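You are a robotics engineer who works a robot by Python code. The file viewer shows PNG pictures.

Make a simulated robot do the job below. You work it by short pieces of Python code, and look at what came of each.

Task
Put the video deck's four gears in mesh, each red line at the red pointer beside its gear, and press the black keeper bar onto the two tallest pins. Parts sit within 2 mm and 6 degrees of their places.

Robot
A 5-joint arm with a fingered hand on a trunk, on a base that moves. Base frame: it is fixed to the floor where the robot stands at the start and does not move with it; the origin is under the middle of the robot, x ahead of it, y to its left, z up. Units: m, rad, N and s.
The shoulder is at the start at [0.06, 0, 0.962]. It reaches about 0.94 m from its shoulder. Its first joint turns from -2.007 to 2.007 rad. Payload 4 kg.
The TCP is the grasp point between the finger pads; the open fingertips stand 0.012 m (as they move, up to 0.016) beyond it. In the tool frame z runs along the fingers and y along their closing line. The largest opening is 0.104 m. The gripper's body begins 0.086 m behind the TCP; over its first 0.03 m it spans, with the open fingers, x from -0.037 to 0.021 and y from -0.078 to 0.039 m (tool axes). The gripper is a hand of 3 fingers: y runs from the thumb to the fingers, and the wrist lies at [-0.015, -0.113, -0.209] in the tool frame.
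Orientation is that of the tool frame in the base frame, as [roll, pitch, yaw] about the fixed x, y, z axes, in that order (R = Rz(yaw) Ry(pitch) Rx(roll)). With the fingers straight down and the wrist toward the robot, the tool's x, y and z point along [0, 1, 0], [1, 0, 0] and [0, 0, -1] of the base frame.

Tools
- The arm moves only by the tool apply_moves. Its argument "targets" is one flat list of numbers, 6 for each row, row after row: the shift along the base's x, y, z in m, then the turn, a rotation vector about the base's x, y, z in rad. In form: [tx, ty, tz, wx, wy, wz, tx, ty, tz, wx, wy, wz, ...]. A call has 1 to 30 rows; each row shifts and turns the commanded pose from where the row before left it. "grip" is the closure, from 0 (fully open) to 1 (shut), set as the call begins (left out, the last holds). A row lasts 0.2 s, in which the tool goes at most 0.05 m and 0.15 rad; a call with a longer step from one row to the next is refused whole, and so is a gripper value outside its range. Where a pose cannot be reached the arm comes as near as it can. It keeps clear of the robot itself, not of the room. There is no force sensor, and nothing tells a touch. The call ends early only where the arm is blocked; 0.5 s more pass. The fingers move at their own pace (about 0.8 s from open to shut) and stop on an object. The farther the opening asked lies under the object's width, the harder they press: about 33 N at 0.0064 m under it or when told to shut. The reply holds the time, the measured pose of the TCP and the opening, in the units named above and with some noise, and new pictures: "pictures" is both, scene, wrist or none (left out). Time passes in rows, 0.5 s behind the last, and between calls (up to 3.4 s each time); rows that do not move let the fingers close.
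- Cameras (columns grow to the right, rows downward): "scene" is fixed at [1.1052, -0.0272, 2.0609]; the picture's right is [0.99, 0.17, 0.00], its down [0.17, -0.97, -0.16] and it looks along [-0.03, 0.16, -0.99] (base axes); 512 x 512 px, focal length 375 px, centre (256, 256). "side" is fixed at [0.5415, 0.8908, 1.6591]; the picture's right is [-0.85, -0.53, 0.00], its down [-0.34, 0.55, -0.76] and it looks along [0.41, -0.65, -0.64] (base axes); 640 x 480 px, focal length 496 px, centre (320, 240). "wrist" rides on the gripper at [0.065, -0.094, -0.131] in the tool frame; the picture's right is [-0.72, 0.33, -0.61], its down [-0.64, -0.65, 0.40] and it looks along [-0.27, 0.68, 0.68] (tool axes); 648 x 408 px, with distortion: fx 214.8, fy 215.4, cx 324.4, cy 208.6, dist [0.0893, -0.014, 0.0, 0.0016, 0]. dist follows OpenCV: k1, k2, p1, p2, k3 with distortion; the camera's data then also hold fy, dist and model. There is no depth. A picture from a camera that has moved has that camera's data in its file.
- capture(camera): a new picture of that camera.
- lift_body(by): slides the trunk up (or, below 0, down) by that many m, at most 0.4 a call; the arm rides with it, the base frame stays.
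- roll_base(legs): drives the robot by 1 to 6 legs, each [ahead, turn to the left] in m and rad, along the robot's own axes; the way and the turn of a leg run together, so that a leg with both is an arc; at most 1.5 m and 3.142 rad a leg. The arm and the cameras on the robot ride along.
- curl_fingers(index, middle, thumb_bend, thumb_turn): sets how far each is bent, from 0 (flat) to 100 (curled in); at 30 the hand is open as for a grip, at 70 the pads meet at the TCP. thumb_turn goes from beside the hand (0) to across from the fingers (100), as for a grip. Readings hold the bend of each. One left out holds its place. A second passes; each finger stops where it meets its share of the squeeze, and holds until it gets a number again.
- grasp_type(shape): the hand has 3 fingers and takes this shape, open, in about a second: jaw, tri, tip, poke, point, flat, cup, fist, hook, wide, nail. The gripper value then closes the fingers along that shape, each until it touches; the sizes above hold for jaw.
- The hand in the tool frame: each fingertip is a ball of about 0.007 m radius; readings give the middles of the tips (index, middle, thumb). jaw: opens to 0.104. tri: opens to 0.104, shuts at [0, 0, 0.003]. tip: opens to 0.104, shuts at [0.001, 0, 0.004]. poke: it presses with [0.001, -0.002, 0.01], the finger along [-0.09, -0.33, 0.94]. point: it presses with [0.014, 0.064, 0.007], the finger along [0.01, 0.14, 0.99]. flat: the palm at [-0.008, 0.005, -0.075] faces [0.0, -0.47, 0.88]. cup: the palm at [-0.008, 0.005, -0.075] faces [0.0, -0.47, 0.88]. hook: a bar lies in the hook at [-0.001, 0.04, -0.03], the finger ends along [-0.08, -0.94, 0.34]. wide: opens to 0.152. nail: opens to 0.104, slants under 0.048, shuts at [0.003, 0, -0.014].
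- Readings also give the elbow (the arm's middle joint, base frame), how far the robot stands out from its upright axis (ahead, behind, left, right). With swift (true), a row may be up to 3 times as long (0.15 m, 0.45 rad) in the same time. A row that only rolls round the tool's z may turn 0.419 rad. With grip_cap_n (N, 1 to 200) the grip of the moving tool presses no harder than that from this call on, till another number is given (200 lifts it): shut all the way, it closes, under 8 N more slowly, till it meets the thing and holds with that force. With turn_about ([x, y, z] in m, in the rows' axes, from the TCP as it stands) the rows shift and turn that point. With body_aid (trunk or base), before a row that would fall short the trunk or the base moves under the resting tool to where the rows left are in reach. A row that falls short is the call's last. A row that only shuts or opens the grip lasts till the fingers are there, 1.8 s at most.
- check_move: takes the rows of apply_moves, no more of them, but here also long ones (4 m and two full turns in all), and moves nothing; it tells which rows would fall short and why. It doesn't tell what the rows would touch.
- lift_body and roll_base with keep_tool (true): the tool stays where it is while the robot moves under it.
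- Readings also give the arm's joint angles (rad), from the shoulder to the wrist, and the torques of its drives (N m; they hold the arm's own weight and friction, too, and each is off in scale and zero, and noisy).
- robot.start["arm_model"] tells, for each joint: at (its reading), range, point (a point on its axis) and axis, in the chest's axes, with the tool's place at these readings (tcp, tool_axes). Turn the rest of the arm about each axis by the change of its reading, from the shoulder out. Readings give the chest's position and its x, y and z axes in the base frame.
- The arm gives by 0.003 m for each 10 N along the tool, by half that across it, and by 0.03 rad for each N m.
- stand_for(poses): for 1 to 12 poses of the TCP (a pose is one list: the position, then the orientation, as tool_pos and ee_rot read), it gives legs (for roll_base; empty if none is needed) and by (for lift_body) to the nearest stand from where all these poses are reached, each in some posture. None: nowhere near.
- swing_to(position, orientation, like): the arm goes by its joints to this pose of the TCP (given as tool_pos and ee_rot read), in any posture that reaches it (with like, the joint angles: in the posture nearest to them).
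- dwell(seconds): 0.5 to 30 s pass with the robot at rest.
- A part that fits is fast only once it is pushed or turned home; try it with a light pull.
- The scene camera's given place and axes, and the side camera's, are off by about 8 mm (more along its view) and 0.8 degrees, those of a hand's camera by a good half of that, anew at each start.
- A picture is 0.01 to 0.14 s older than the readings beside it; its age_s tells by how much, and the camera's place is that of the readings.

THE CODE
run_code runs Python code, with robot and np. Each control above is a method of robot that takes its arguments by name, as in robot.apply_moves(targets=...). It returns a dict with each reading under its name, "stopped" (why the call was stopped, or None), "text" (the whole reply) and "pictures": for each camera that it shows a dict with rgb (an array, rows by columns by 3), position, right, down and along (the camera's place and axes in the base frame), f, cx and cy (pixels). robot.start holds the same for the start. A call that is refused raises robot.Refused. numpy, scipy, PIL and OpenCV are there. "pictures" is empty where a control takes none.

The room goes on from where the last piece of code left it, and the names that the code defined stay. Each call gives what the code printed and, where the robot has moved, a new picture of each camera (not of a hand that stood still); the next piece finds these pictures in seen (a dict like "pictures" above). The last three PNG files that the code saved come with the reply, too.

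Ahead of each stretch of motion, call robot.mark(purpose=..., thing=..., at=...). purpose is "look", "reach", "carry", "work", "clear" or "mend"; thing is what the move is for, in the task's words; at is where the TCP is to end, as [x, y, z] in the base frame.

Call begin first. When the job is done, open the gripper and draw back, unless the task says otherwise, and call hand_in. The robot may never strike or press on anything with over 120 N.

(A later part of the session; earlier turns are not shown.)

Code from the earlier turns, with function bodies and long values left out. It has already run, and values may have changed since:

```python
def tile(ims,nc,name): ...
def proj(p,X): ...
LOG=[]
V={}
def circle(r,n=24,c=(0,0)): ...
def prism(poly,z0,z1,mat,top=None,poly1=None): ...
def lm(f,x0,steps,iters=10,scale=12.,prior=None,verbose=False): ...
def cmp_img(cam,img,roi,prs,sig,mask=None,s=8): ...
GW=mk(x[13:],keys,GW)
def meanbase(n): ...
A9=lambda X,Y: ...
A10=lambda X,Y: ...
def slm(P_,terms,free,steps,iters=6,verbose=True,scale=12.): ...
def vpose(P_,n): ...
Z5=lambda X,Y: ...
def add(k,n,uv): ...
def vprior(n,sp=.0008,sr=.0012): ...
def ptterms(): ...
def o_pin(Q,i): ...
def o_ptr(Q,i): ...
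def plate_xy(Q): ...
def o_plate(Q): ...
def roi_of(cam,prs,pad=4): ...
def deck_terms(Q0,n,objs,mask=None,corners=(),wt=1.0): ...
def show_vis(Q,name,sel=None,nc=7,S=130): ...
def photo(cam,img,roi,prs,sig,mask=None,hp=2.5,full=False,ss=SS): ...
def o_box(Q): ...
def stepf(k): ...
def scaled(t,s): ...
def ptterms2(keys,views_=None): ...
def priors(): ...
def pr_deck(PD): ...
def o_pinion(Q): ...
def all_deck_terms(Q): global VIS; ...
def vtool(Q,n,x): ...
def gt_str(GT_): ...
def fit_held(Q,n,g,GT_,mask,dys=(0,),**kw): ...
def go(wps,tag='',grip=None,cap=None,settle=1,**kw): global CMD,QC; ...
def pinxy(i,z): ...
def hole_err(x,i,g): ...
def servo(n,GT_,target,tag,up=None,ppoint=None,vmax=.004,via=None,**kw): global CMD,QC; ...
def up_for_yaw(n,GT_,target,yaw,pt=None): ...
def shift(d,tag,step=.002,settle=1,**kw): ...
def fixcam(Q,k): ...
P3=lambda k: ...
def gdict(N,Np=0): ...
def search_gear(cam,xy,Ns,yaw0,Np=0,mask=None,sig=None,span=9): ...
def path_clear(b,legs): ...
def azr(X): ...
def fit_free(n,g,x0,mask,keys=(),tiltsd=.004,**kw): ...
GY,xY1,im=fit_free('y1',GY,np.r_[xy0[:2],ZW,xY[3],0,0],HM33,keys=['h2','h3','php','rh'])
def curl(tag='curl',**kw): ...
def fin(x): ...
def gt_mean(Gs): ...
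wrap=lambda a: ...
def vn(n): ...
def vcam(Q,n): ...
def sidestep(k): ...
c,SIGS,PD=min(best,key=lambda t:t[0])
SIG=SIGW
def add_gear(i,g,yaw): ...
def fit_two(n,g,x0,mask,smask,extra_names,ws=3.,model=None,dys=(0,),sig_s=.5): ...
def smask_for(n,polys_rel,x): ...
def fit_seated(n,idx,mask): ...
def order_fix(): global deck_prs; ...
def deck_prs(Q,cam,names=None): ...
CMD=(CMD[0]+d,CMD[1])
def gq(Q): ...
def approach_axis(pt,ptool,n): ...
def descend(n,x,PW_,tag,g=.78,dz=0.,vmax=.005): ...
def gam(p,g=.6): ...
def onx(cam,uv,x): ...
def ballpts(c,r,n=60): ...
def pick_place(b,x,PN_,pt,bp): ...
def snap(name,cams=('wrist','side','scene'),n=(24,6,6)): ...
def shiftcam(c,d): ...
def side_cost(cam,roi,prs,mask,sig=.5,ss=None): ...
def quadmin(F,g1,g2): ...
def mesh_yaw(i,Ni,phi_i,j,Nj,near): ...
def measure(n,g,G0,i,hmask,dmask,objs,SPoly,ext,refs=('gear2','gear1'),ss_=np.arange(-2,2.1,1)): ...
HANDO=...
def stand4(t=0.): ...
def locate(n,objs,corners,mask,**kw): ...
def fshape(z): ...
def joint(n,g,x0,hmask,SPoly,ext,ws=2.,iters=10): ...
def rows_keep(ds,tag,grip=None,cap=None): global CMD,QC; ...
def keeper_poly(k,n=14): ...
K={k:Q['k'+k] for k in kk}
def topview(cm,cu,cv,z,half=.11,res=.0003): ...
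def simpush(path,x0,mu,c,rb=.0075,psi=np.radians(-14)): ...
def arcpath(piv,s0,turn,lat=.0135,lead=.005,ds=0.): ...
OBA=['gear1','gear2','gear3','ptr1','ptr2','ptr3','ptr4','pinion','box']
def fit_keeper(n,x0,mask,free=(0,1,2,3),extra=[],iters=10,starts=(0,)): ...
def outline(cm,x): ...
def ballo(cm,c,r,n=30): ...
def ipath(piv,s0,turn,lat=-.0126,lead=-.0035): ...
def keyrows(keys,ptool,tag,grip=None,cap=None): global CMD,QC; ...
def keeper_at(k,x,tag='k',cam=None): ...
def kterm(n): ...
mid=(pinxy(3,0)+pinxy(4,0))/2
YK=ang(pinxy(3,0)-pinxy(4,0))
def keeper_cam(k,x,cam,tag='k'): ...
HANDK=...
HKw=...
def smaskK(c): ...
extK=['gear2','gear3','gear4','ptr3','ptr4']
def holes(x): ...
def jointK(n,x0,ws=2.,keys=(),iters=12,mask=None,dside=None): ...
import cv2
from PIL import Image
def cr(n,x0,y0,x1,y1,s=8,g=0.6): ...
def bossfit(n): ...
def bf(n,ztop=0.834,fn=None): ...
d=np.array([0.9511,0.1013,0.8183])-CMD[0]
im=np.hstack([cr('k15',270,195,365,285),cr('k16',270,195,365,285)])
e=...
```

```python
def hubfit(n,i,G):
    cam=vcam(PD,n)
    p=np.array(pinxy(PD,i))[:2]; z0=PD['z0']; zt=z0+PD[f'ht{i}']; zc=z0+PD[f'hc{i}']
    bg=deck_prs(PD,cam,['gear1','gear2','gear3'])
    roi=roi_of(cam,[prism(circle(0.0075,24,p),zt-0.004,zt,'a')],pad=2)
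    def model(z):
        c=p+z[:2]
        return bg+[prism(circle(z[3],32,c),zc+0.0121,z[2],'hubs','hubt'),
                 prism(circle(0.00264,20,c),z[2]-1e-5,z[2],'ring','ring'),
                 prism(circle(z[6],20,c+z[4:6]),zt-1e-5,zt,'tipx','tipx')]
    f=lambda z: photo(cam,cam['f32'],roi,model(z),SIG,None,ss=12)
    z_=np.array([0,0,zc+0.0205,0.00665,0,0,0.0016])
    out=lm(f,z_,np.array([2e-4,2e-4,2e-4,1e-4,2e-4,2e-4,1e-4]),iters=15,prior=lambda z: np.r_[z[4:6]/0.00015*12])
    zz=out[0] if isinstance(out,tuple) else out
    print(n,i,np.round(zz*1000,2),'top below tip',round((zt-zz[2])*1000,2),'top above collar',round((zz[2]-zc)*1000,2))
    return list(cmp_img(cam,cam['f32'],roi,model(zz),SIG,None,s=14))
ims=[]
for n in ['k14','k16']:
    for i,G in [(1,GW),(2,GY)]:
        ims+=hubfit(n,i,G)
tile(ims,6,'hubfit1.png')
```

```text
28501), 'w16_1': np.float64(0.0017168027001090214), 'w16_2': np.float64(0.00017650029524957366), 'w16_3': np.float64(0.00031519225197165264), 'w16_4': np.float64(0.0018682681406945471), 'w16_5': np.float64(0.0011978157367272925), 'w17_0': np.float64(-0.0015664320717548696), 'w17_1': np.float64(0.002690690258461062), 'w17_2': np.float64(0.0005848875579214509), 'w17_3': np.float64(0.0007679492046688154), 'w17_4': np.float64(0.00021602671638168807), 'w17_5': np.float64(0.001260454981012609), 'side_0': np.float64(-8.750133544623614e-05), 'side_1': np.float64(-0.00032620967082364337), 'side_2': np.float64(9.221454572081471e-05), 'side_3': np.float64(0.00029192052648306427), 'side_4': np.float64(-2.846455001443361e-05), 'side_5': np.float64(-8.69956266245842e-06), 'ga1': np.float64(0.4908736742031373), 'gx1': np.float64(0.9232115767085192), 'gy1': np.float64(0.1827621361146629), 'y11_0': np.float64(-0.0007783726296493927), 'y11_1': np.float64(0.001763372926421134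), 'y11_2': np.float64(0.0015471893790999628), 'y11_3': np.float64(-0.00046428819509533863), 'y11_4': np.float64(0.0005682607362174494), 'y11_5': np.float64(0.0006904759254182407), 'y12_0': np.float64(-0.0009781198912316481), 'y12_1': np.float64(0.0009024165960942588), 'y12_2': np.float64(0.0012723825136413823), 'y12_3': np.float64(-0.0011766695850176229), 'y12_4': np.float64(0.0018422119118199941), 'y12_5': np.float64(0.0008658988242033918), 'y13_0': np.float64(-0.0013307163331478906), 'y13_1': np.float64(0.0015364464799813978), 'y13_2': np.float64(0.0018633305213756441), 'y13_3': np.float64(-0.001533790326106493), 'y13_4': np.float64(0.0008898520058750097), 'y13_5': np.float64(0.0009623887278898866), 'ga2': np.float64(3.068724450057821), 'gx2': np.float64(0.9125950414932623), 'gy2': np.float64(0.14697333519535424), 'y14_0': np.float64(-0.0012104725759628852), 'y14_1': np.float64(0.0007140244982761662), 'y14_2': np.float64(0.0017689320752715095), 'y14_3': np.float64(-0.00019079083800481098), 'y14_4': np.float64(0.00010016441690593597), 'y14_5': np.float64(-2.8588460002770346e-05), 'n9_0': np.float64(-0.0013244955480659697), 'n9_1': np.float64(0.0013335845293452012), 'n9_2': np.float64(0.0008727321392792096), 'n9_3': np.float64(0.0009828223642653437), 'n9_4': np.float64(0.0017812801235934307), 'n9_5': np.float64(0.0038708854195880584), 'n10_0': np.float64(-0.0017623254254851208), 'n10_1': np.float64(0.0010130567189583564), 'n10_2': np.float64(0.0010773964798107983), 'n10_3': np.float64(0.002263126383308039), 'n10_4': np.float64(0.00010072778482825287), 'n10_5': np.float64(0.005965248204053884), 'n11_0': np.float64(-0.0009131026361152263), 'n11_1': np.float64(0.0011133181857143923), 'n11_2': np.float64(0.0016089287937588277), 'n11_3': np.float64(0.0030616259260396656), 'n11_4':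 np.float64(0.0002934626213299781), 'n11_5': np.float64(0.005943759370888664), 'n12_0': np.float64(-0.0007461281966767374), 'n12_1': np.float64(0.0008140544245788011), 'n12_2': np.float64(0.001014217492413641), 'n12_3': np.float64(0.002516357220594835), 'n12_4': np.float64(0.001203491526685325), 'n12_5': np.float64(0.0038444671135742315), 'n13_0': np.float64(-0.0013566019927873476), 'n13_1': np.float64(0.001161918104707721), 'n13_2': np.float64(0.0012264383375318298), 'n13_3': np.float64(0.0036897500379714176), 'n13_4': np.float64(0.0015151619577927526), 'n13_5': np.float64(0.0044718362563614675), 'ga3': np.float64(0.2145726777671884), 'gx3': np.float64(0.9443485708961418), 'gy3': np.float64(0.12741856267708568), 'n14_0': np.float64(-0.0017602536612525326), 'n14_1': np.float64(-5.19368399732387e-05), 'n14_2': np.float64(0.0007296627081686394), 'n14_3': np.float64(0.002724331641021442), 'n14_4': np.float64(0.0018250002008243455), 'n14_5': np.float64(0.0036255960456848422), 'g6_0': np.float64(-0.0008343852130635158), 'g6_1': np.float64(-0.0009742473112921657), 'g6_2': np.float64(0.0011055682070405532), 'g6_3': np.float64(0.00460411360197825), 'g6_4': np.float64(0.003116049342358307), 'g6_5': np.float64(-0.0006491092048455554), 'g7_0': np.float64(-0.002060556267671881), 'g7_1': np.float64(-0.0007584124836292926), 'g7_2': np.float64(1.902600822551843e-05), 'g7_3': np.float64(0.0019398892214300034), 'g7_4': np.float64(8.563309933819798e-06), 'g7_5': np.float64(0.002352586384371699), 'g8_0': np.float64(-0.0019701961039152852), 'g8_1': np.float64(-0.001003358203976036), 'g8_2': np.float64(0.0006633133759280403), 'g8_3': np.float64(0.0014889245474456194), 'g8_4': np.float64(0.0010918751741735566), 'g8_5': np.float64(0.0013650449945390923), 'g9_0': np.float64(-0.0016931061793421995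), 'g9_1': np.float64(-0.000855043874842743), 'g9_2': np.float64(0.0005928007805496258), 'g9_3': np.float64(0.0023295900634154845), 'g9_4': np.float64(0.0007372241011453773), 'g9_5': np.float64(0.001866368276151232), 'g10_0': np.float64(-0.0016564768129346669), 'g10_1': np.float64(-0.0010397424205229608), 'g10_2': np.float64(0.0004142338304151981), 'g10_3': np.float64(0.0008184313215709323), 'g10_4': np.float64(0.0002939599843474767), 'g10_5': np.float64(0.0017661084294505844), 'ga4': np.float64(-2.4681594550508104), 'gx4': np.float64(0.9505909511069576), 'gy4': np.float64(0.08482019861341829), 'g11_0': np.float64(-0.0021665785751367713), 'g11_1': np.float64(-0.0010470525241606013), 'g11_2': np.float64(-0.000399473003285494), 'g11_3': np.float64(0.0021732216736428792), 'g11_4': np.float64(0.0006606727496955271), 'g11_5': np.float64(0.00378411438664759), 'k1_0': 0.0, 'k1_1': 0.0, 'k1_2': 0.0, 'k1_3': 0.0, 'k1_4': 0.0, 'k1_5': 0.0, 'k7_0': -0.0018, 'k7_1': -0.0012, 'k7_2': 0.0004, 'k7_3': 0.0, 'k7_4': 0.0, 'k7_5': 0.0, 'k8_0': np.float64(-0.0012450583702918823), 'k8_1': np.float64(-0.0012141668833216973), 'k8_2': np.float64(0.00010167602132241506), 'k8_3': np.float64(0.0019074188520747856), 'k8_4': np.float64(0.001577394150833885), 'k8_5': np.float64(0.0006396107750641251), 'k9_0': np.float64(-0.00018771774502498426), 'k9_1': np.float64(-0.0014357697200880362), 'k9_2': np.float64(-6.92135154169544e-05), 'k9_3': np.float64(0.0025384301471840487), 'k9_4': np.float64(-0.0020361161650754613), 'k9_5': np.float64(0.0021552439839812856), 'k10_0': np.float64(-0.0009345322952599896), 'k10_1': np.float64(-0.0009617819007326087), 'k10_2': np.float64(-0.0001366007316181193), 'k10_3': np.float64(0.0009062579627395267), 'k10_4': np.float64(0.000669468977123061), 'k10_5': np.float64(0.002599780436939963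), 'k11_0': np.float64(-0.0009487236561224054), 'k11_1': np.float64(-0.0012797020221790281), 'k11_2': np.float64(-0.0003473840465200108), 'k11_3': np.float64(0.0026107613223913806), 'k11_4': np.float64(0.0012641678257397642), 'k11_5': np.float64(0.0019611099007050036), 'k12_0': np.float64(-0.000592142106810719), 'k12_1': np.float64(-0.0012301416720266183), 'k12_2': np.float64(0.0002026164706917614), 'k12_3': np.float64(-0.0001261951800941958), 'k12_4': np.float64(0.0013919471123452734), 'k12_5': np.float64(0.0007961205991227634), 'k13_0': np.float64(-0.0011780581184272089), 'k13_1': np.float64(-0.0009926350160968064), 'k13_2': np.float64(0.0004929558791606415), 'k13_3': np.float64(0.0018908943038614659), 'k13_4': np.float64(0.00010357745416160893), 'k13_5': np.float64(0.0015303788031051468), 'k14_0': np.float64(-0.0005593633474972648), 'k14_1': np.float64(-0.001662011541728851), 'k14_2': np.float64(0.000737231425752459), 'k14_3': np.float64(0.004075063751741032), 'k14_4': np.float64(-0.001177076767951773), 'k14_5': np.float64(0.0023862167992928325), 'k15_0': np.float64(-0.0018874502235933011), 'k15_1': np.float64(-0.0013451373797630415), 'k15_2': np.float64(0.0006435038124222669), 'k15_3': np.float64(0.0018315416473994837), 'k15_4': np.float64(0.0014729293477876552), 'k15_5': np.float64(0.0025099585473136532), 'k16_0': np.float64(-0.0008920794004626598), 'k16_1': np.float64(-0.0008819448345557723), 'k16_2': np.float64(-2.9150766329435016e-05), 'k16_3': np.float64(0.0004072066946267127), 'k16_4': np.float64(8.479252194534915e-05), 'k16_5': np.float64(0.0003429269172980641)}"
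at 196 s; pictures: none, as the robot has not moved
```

```python
def hubfit(n,i):
    cam=vcam(PD,n)
    p=np.array([PD[f'x{i}'],PD[f'y{i}']]); z0=PD['z0']; zt=z0+PD[f'ht{i}']; zc=z0+PD[f'hc{i}']
    bg=deck_prs(PD,cam,['gear1','gear2','gear3'])
    roi=roi_of(cam,[prism(circle(0.0075,24,p),zt-0.004,zt,'a')],pad=2)
    def model(z):
        c=p+z[:2]
        return bg+[prism(circle(z[3],32,c),zc+0.0121,z[2],'hubs','hubt'),
                 prism(circle(0.00264,20,c),z[2]-1e-5,z[2],'ring','ring'),
                 prism(circle(z[6],20,c+z[4:6]),zt-1e-5,zt,'tipx','tipx')]
    f=lambda z: photo(cam,cam['f32'],roi,model(z),SIG,None,ss=12)
    z_=np.array([0,0,zc+0.0205,0.00665,0,0,0.0016])
    out=lm(f,z_,np.array([2e-4,2e-4,2e-4,1e-4,2e-4,2e-4,1e-4]),iters=15,prior=lambda z: np.r_[z[4:6]/0.00015*12])
    zz=out[0] if isinstance(out,tuple) else out
    print(n,i,np.round(zz*1000,2),'top below tip',round((zt-zz[2])*1000,2),'top above collar',round((zz[2]-zc)*1000,2))
    return list(cmp_img(cam,cam['f32'],roi,model(zz),SIG,None,s=10))
ims=[]
print([(round(PD[f'x{i}'],5),round(PD[f'y{i}'],5)) for i in (1,2,3,4)])
try:
    for n in ['k14','k16']:
        for i in (1,2):
            ims+=hubfit(n,i)
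    tile(ims,6,'hubfit1.png')
except Exception as e: print(repr(e)[:300])
```

```text
[(np.float64(0.92321), np.float64(0.18276)), (np.float64(0.9126), np.float64(0.14697)), (np.float64(0.94435), np.float64(0.12742)), (np.float64(0.95059), np.float64(0.08482))]
k14 1 [  0.08  -0.33 821.09   6.71  -0.19   0.1    1.86] top below tip 0.37 top above collar 21.51
k14 2 [  0.42   0.17 827.3    6.71  -0.65  -0.18   1.91] top below tip 1.41 top above collar 20.36
k16 1 [ -0.09  -0.39 821.42   6.65  -0.02   0.13   2.01] top below tip 0.03 top above collar 21.84
k16 2 [  0.45   0.18 827.28   6.72  -0.63  -0.24   1.77] top below tip 1.43 top above collar 20.35
at 196 s; pictures: none, as the robot has not moved
```

```python
r=rows_keep([np.array([0.0002,0.0004,0.0002]),np.array([0.0003,0.0007,0.0004]),np.array([0.0003,0.0007,0.0004])],'keeper pull light',grip=1.0,cap=6)
snap('k17')
locate('k17',OBA,(),HANDK)
print(V['k17']['read']['tool_pos'],V['k17']['read']['joint torques'],np.round(vpose(PD,'k17')[0],5),V['k17']['cmd'][0])
im=np.hstack([cr('k16',270,195,365,285),cr('k17',270,195,365,285)])
Image.fromarray(im).save('k16_k17.png')
tile(bf('k17'),3,'bossfit4.png')
```

```text
t 196.7 pos [0.9512, 0.1042, 0.8199] T [ 0.1084 -0.0526  0.8199] rot [3.125, -0.019, 1.704] w 0.0059 stopped None
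  q [ 1.607  0.086  2.443 -0.049  0.031] tau [-1.22 -9.22 -7.23 -0.87  0.08] base [0.5522, -0.0345, 1.76] chest [0.5546, -0.0377, 0.9619]
  by joints [1.  1.6 0.4] [[0.0038, 0.0089, -0.0129], [-0.0084, -0.0017, -0.0587], [0.0032, -0.0132, -0.0148]] ["joints allow a turn about the tool's z of: [0.0, 0.0]"]
k17 cam corr [-0.71 -1.46  0.08  1.38  1.46  1.06] 4753371
[0.9512, 0.1042, 0.8199] [-1.22, -9.22, 0.14, -7.23, -0.09, -0.87, 0.08] [0.9517 0.1022 0.8212] [0.9514 0.102  0.8207]
k17 [ -0.3    0.16 835.01   5.26   7.93  -0.01   0.11   1.39] top below tip 0.26 bottom above collar 16.0 36867.56331443548
at 197 s; pictures: scene, wrist, side, k16_k17.png, bossfit4.png
```

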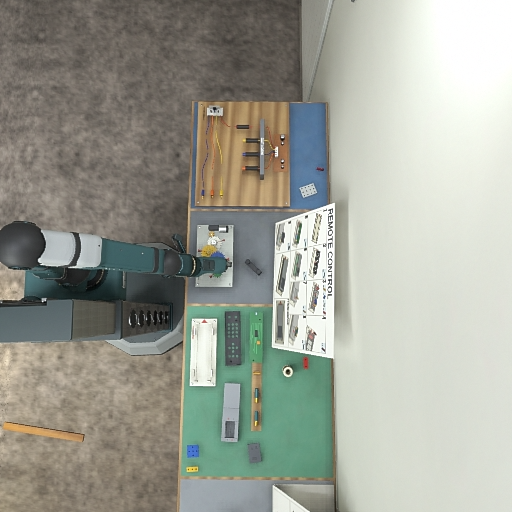

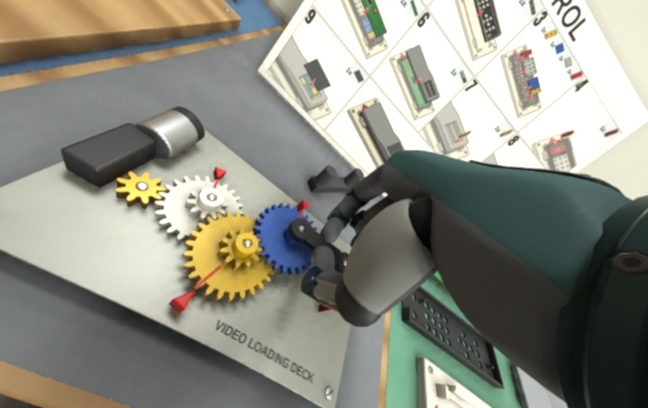

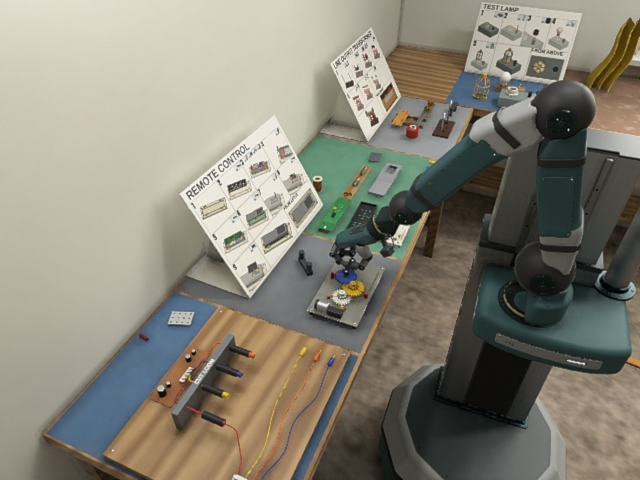

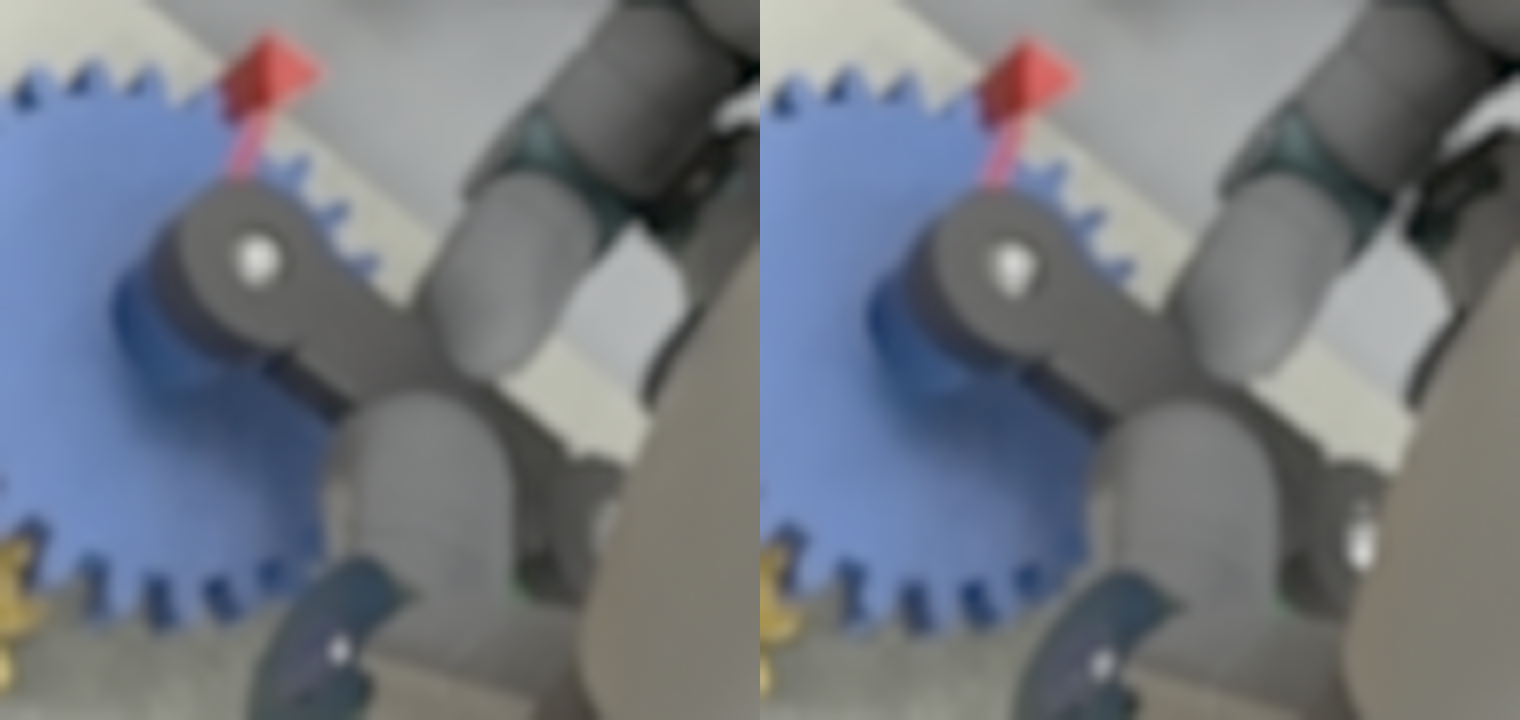

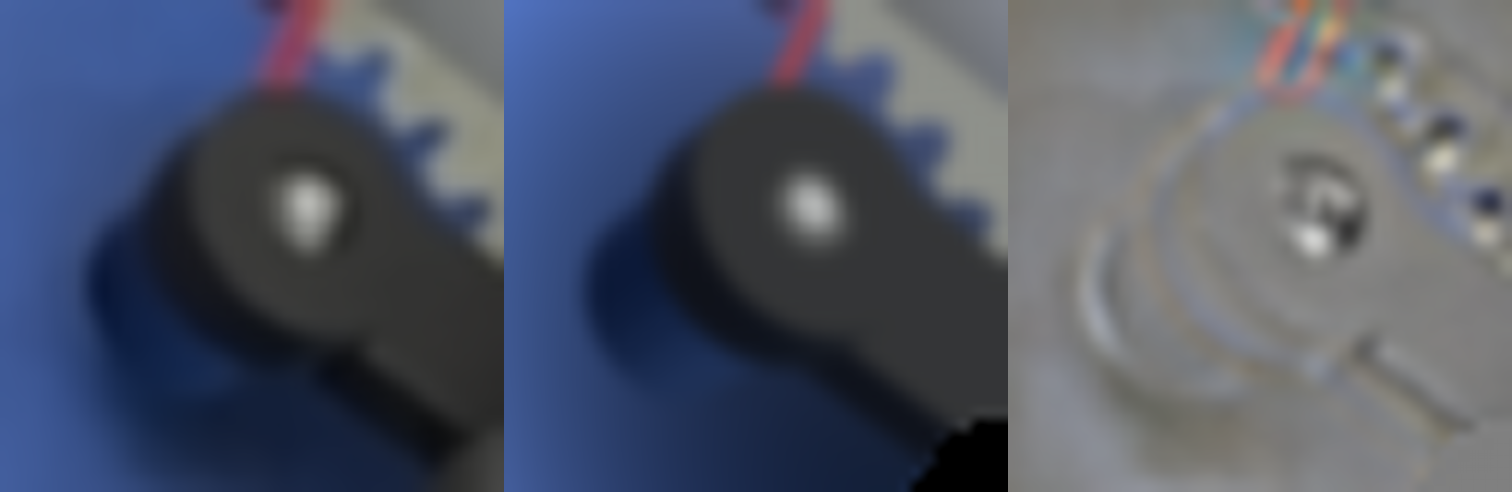

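```python
r=rows_keep([np.array([0,-0.0001,0.001]),np.array([0,-0.0002,0.002])],'keeper pull light 2')
snap('k18')
locate('k18',OBA,(),HANDK)
print(V['k18']['read']['tool_pos'],V['k18']['read']['joint torques'],np.round(vpose(PD,'k18')[0],5),V['k18']['cmd'][0])
im=np.hstack([cr('k17',270,195,365,285),cr('k18',270,195,365,285)])
Image.fromarray(im).save('k17_k18.png')
tile(bf('k18'),3,'bossfit5.png')
```

```text
t 197.4 pos [0.9521, 0.1042, 0.8224] T [ 0.1093 -0.0527  0.8224] rot [3.125, -0.019, 1.704] w 0.006 stopped None
  q [ 1.606  0.08   2.442 -0.044  0.033] tau [-1.13 -9.53 -7.39 -0.92  0.08] base [0.5522, -0.0345, 1.762] chest [0.5546, -0.0377, 0.9619]
  by joints [1.2 2.3 0.7] [[0.0026, 0.0086, -0.013], [-0.0084, -0.0017, -0.0587], [0.0032, -0.0132, -0.0148]] ["joints allow a turn about the tool's z of: [0.0, 0.0]"]
k18 cam corr [-0.88 -1.23 -0.51  0.08  0.99  1.37] 4867008
[0.9521, 0.1042, 0.8224] [-1.13, -9.53, 0.15, -7.39, -0.11, -0.92, 0.08] [0.9517 0.1029 0.8229] [0.9514 0.1018 0.8227]
k18 [ -0.26   0.09 834.88   5.12   7.95  -0.17   0.09   1.64] top below tip 0.39 bottom above collar 16.01 45484.34010874035
at 197 s; pictures: scene, wrist, side, k17_k18.png, bossfit5.png
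```

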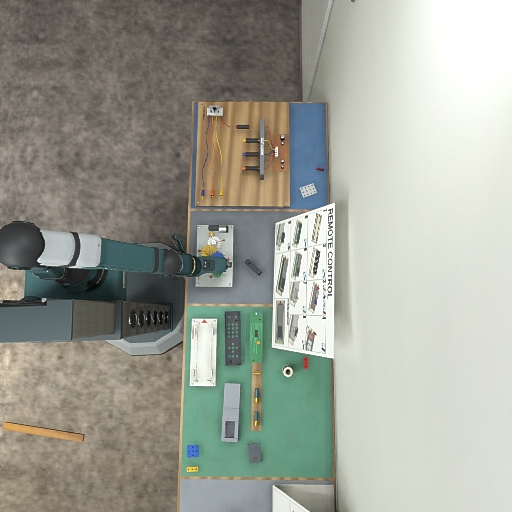

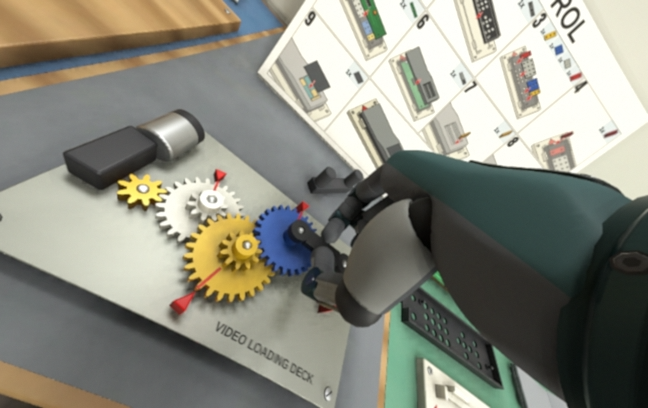

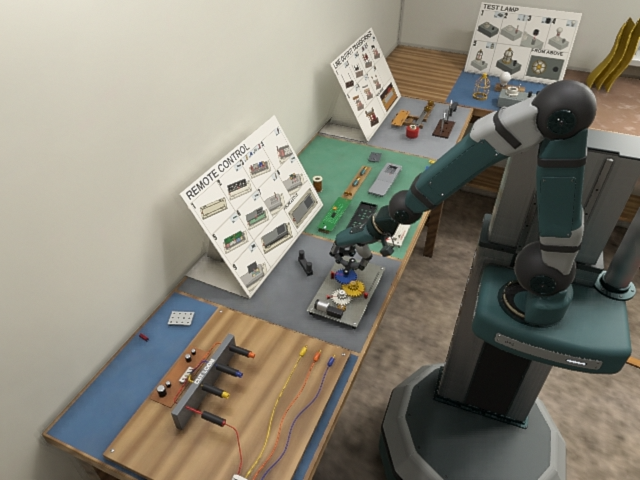

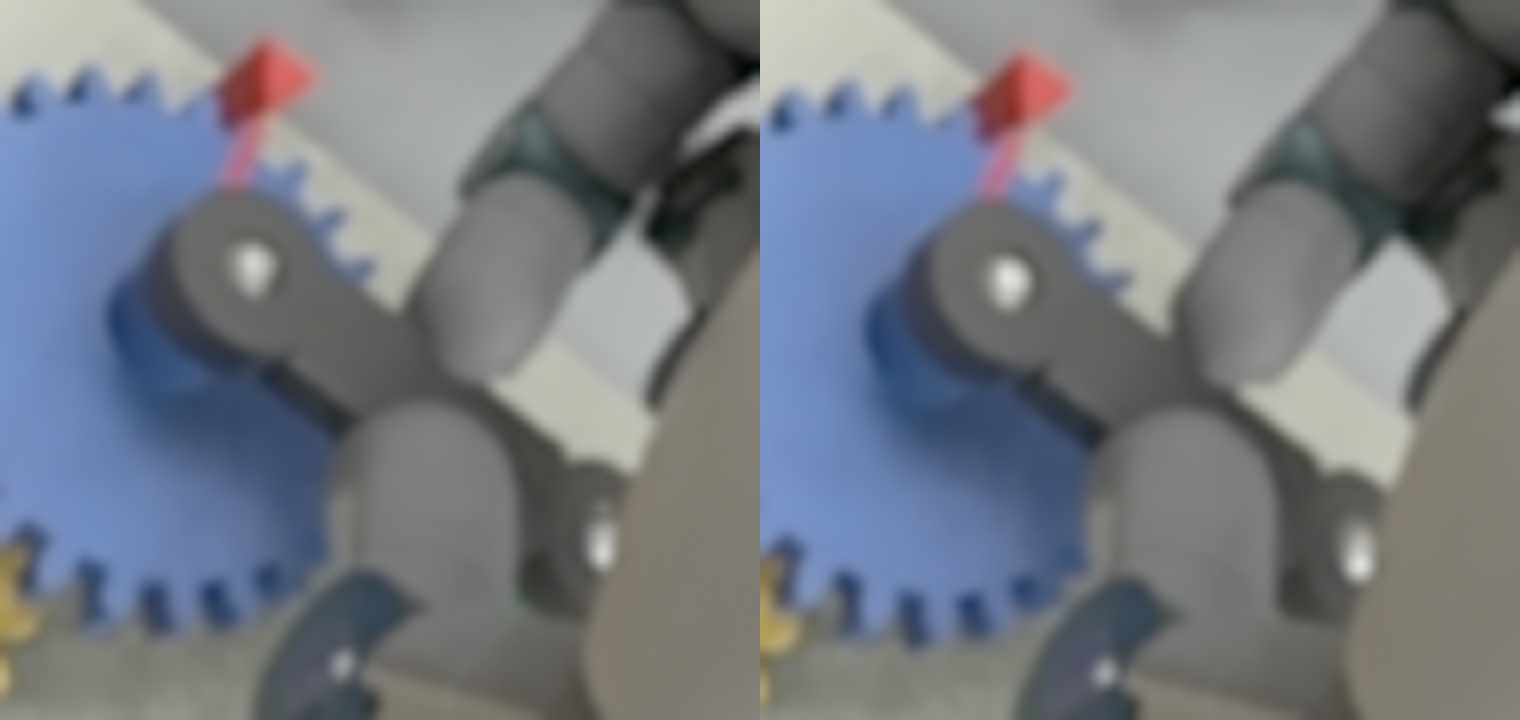

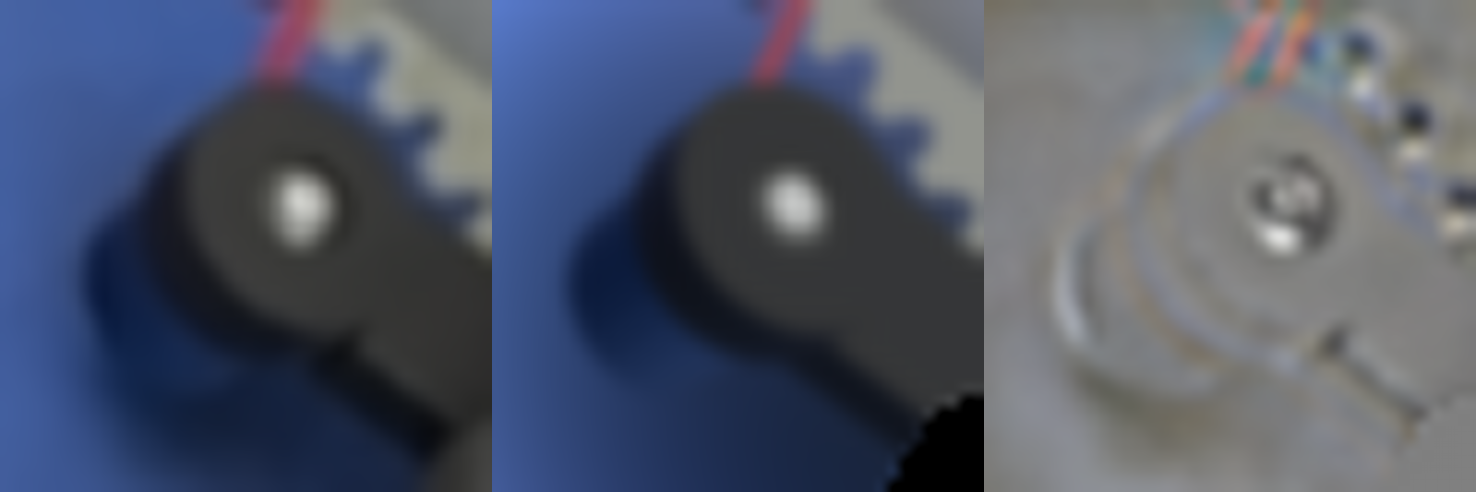

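```python
cam=vcam(PD,'k18')
print(HANDO.shape,HANDO.dtype,HANDO.mean())
pts=[]
for i,ro in [(3,0.034),(4,0.027)]:
    c=np.array([PD[f'x{i}'],PD[f'y{i}']])
    pts.append(np.c_[circle(ro,36,c),np.full(36,PD['z0']+0.021)])
for d in [(0,0,0.04),(0,-0.02,0.04),(0,-0.03,0.04),(0.01,-0.03,0.04),(-0.01,-0.03,0.04),(0,-0.03,0.05),(0,-0.04,0.05),(-0.02,-0.04,0.05),(-0.02,-0.04,0.06),(0,-0.02,0.06),(0,-0.03,0.06),(0.02,-0.03,0.03)]:
    c2=dict(cam); c2['position']=np.array(cam['position'])+np.array(d)
    out=[]
    for P__ in pts:
        uv=proj(c2,P__); u=np.clip(uv[:,0].round().astype(int),0,647); v=np.clip(uv[:,1].round().astype(int),0,407)
        out.append((round(float(np.mean(HANDO[v,u]>0)),2),np.round(uv.mean(0))))
    print(d,out)
print(HANDO[300,100],HANDO[300,600])
```

```text
(408, 648) float32 0.73666334
(0, 0, 0.04) [(1.0, array([265., 255.])), (0.5, array([303., 280.]))]
(0, -0.02, 0.04) [(1.0, array([248., 239.])), (0.69, array([288., 266.]))]
(0, -0.03, 0.04) [(1.0, array([239., 231.])), (0.89, array([280., 259.]))]
(0.01, -0.03, 0.04) [(1.0, array([230., 239.])), (0.97, array([274., 267.]))]
(-0.01, -0.03, 0.04) [(1.0, array([247., 224.])), (0.83, array([286., 251.]))]
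(0, -0.03, 0.05) [(1.0, array([235., 235.])), (1.0, array([275., 262.]))]
(0, -0.04, 0.05) [(1.0, array([226., 228.])), (1.0, array([267., 255.]))]
(-0.02, -0.04, 0.05) [(1.0, array([242., 214.])), (1.0, array([280., 240.]))]
(-0.02, -0.04, 0.06) [(1.0, array([239., 218.])), (1.0, array([275., 243.]))]
(0, -0.02, 0.06) [(1.0, array([240., 247.])), (0.89, array([278., 271.]))]
(0, -0.03, 0.06) [(1.0, array([231., 239.])), (1.0, array([271., 265.]))]
(0.02, -0.03, 0.03) [(1.0, array([224., 244.])), (0.89, array([272., 274.]))]
1.0 0.0
at 197 s; pictures: none, as the robot has not moved
```

```python
robot.mark(purpose='clear',thing='black keeper bar',at=[0.942,0.069,0.874])
r=rows_keep([np.array(a) for a in [(0,0,0.0002),(0,0,0.002),(0,0,0.009),(-0.001,-0.004,0.021),(-0.004,-0.015,0.034),(-0.008,-0.028,0.045),(-0.010,-0.035,0.051)]],'keeper release',grip=0.79,cap=200)
snap('e1')
print(V['e1']['read']['tool_pos'],V['e1']['read']['ee_rot'],V['e1']['read']['joint torques'])
Image.fromarray(cr('e1',110,160,330,320,s=6,g=0.7)).save('e1_zoom.png')
```

```text
t 199.9 pos [0.9409, 0.0692, 0.8739] T [ 0.0926 -0.0854  0.8739] rot [3.123, -0.022, 1.62] w 0.0211 stopped None
  q [ 1.689 -0.096  2.443  0.127  0.033] tau [-0.45 -6.33 -7.55 -0.67 -0.01] base [0.5522, -0.0345, 1.762] chest [0.5546, -0.0377, 0.9619]
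  by joints [0.7 1.8 1.5] [[0.0021, 0.0177, -0.0125], [-0.0083, -0.003, -0.0477], [0.0022, -0.0191, -0.0154]] ["joints allow a turn about the tool's z of: [0.0, 0.0]"]
[0.9409, 0.0692, 0.8739] [3.123, -0.022, 1.62] [-0.45, -6.33, 0.23, -7.55, -0.1, -0.67, -0.01]
at 200 s; pictures: scene, wrist, side, e1_zoom.png
```

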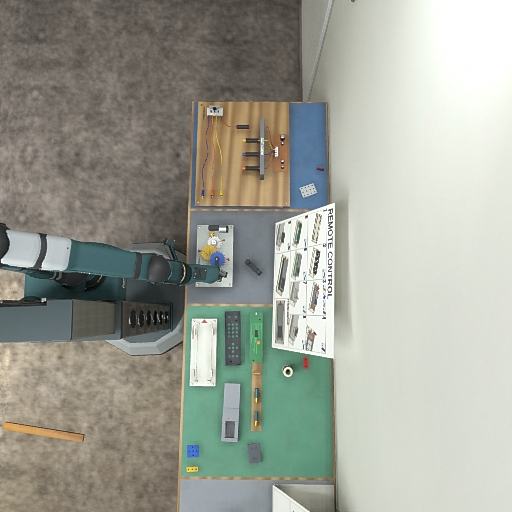

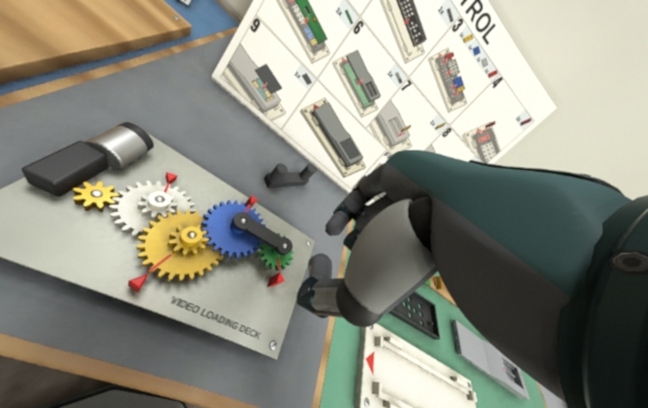

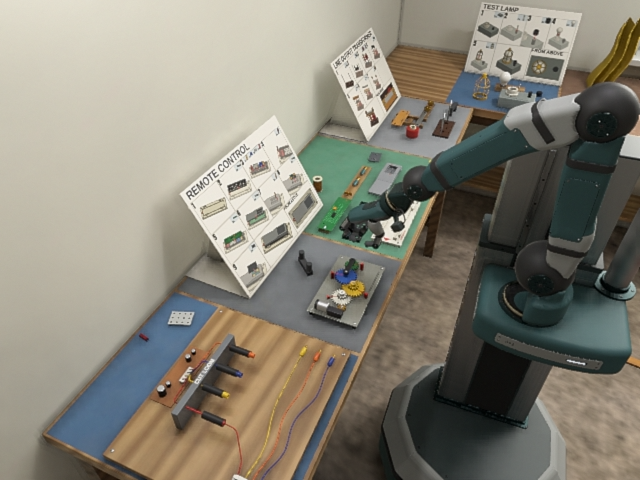

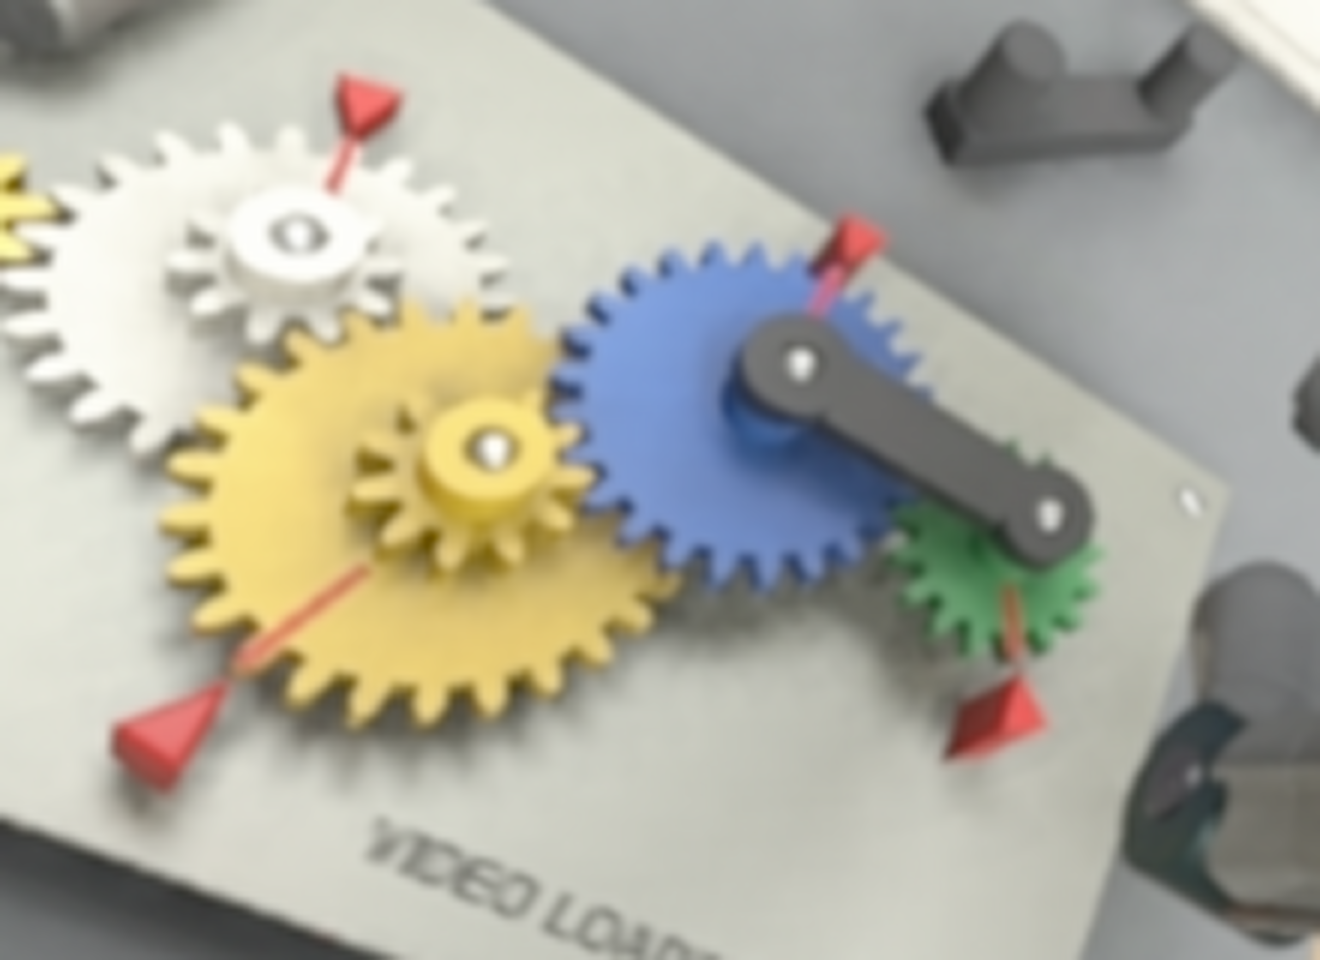

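```python
for i in range(6): PD.setdefault(f'e1_{i}',PD[f'k18_{i}'])
cam=vcam(PD,'e1')
xk=np.r_[mid[0],mid[1],0.8345,YK if YK<7 else np.radians(YK),0,0]
prs=keeper_cam(K,xk,cam)
m=np.zeros((408,648),np.uint8)
for p_ in prs:
    uv=proj(cam,np.vstack([p_[0],p_[1]])); cv2.fillConvexPoly(m,cv2.convexHull(np.round(uv).astype(np.int32)),1)
m=cv2.dilate(m,np.ones((5,5),np.uint8))
ME=(HANDO*(1-m)).astype(np.float32)
try:
    locate('e1',OBA,(),ME)
    out=fit_seated('e1',[1,2,3,4],ME)
except Exception as e: print('err',repr(e)[:300])
try:
    cam=vcam(PD,'e1'); bg=deck_prs(PD,cam,extK); zt=PD['z0']+PD['ht3']
    P34=[np.array([PD[f'x{i}'],PD[f'y{i}']]) for i in (3,4)]
    for j,p3 in enumerate(P34):
        roi=roi_of(cam,[prism(circle(0.011,24,p3),zt-0.014,zt,'a')],pad=2)
        def model(z):
            k=dict(K,t=z[3],Rb=z[4]); x=np.r_[mid[0]+z[0],mid[1]+z[1],z[2],xk[3],0,0]
            return bg+keeper_cam(k,x,cam)+[prism(circle(0.00255,20,p3+z[:2]),z[2]-1e-5,z[2],'ring','ring'),prism(circle(z[7],20,p3+z[:2]+z[5:7]),zt-1e-5,zt,'tipx','tipx')]
        f=lambda z: photo(cam,cam['f32'],roi,model(z),SIG,HANDO,ss=12)
        o=lm(f,np.array([0,0,0.834,0.0055,0.008,0,0,0.0016]),np.array([2e-4,2e-4,2e-4,2e-4,1e-4,2e-4,2e-4,1e-4]),iters=15,prior=lambda z: np.r_[z[5:7]/0.00015*12,z[:2]/0.0003*12])
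        zz=o[0] if isinstance(o,tuple) else o
        print('boss',j+3,np.round(zz*1000,2),'top below tip',round((zt-zz[2])*1000,2))
except Exception as e: print('err',repr(e)[:300])
```

```text
e1 cam corr [-1.25 -0.94 -0.06  2.66 -0.01  1.37] 3929183
gear 1 off pin mm [ 0.08 -0.31  0.42] line-pointer deg -0.17 tilt [-0.32  0.07]
gear 2 off pin mm [-0.05  0.15 -0.1 ] line-pointer deg -0.97 tilt [-0.52  0.25]
gear 3 off pin mm [0.06 0.33 0.38] line-pointer deg 0.26 tilt [ 1.32 -0.15]
gear 4 off pin mm [ 0.33 -0.17  1.04] line-pointer deg -1.71 tilt [-1.03 -2.65]
boss 3 [ -0.33   0.   835.31   4.84   8.14  -0.14  -0.03   1.99] top below tip -0.05
boss 4 [ -0.25   0.06 835.1    4.02   8.01  -0.15  -0.18   2.15] top below tip 0.17
at 200 s; pictures: none, as the robot has not moved
```

```python
robot.mark(purpose='clear',thing='video deck',at=[0.925,0.055,0.965])
r=rows_keep([np.array(a) for a in [(-0.001,-0.002,0.012),(-0.004,-0.006,0.035),(-0.009,-0.010,0.060),(-0.013,-0.013,0.080),(-0.015,-0.014,0.090)]],'draw back',grip=0.0)
snap('e2')
print(V['e2']['read'])
Image.fromarray(cr('e2',120,190,320,340,s=6,g=0.7)).save('e2_zoom.png')
```

```text
t 201.3 pos [0.9275, 0.0553, 0.9645] T [ 0.0771 -0.0969  0.9645] rot [3.129, -0.016, 1.593] w 0.0962 stopped None
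  q [ 1.721 -0.3    2.335  0.445  0.028] tau [-1.03 -3.88 -8.68 -0.67  0.02] base [0.5522, -0.0344, 1.762] chest [0.5545, -0.0377, 0.9619]
  by joints [1.1 2.1 1. ] [[0.0006, 0.0585, 0.003], [-0.0083, -0.003, -0.0477], [0.0014, -0.0596, 0.0007]] ["joints allow a turn about the tool's z of: [0.0, 0.0]"]
{'stopped': None, 't': 201.3, 'tool_pos': [0.9275, 0.0553, 0.9645], 'ee_rot': [3.129, -0.016, 1.593], 'width': 0.0962, 'shape': 'nail', 'bend': [30.0, 93.0, 35.0, 97.0], 'fingertips': [[0.0006, 0.0585, 0.003], [-0.0083, -0.003, -0.0477], [0.0014, -0.0596, 0.0007]], 'joint angles': [1.721, -0.3, 0.0, 2.335, 0.0, 0.445, 0.028], 'joint torques': [-1.03, -3.88, 0.22, -8.68, -0.11, -0.67, 0.02], 'elbow': [0.4756, 0.0199, 1.2964], "joints allow a turn about the tool's z of": [0.0, 0.0], 'trunk travel left (down, up)': [-0.475, 0.515], 'robot x, y, heading': [0.5522, -0.0344, 1.762], 'stands out': [0.286, 0.286, 0.326, 0.451], 'chest position': [0.5545, -0.0377, 0.9619], 'chest axes': [[-0.1935, 0.9811, 0.0], [-0.9811, -0.1935, -0.0001], [-0.0001, 0.0, 1.0]]}
at 220 s; pictures: scene, wrist, side, e2_zoom.png
```

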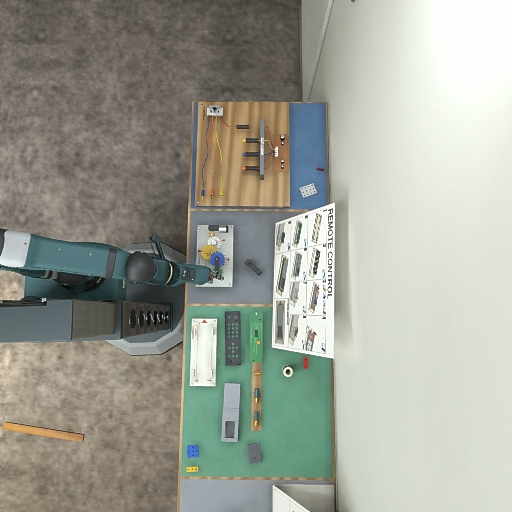

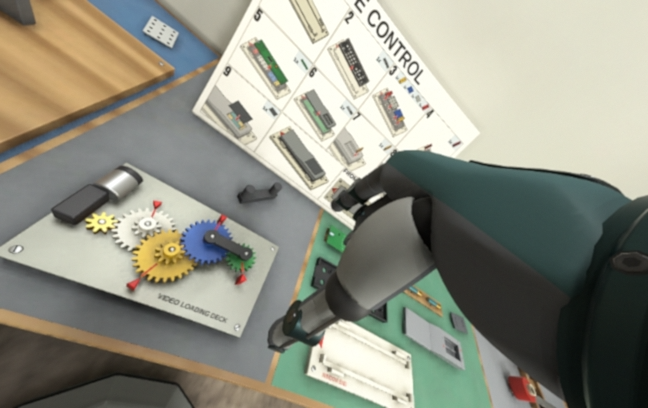

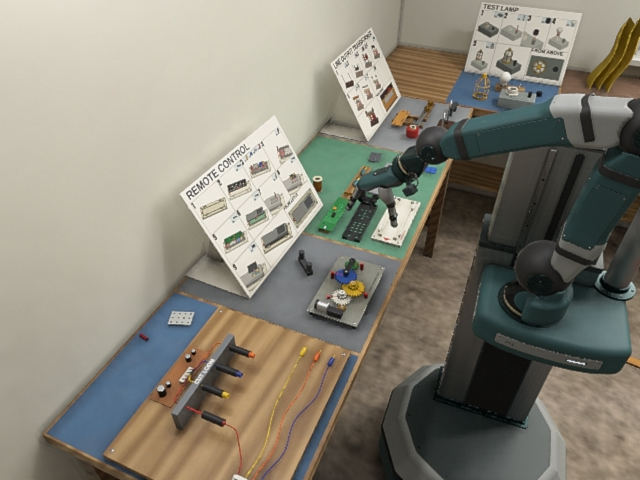

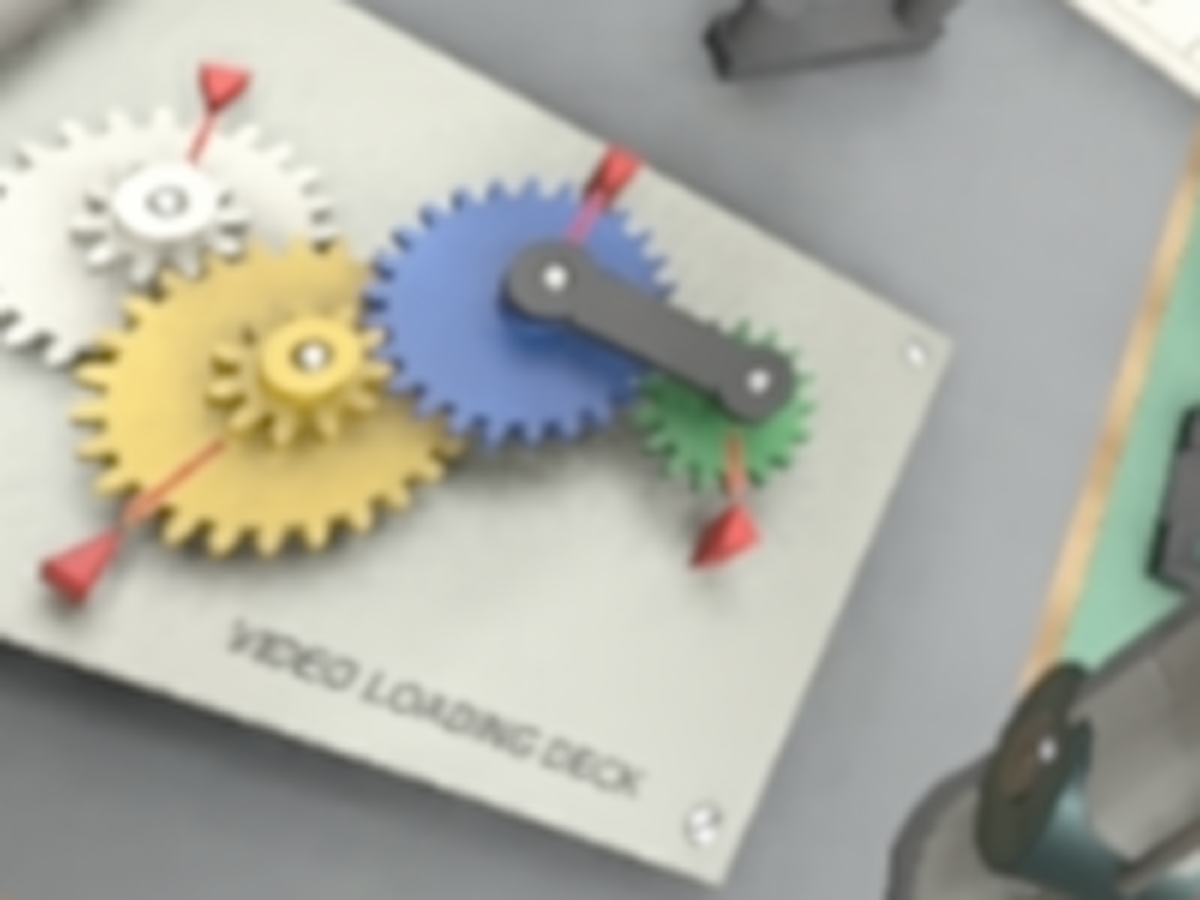

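```python
a=np.asarray(robot.start['pictures']['scene']['rgb'],float); b=np.asarray(V['e2']['scene']['rgb'],float)
def up(x,y0,y1,x0,x1,s): return cv2.resize(np.clip(x[y0:y1,x0:x1],0,255).astype(np.uint8),None,fx=s,fy=s,interpolation=cv2.INTER_CUBIC)
d=np.abs(cv2.GaussianBlur(a,(0,0),0.8)-cv2.GaussianBlur(b,(0,0),0.8))*3
Image.fromarray(np.hstack([up(x,90,512,170,345,3) for x in (a,b,d)])).save('start_end.png')
```

```text
at 220 s; pictures: start_end.png
```

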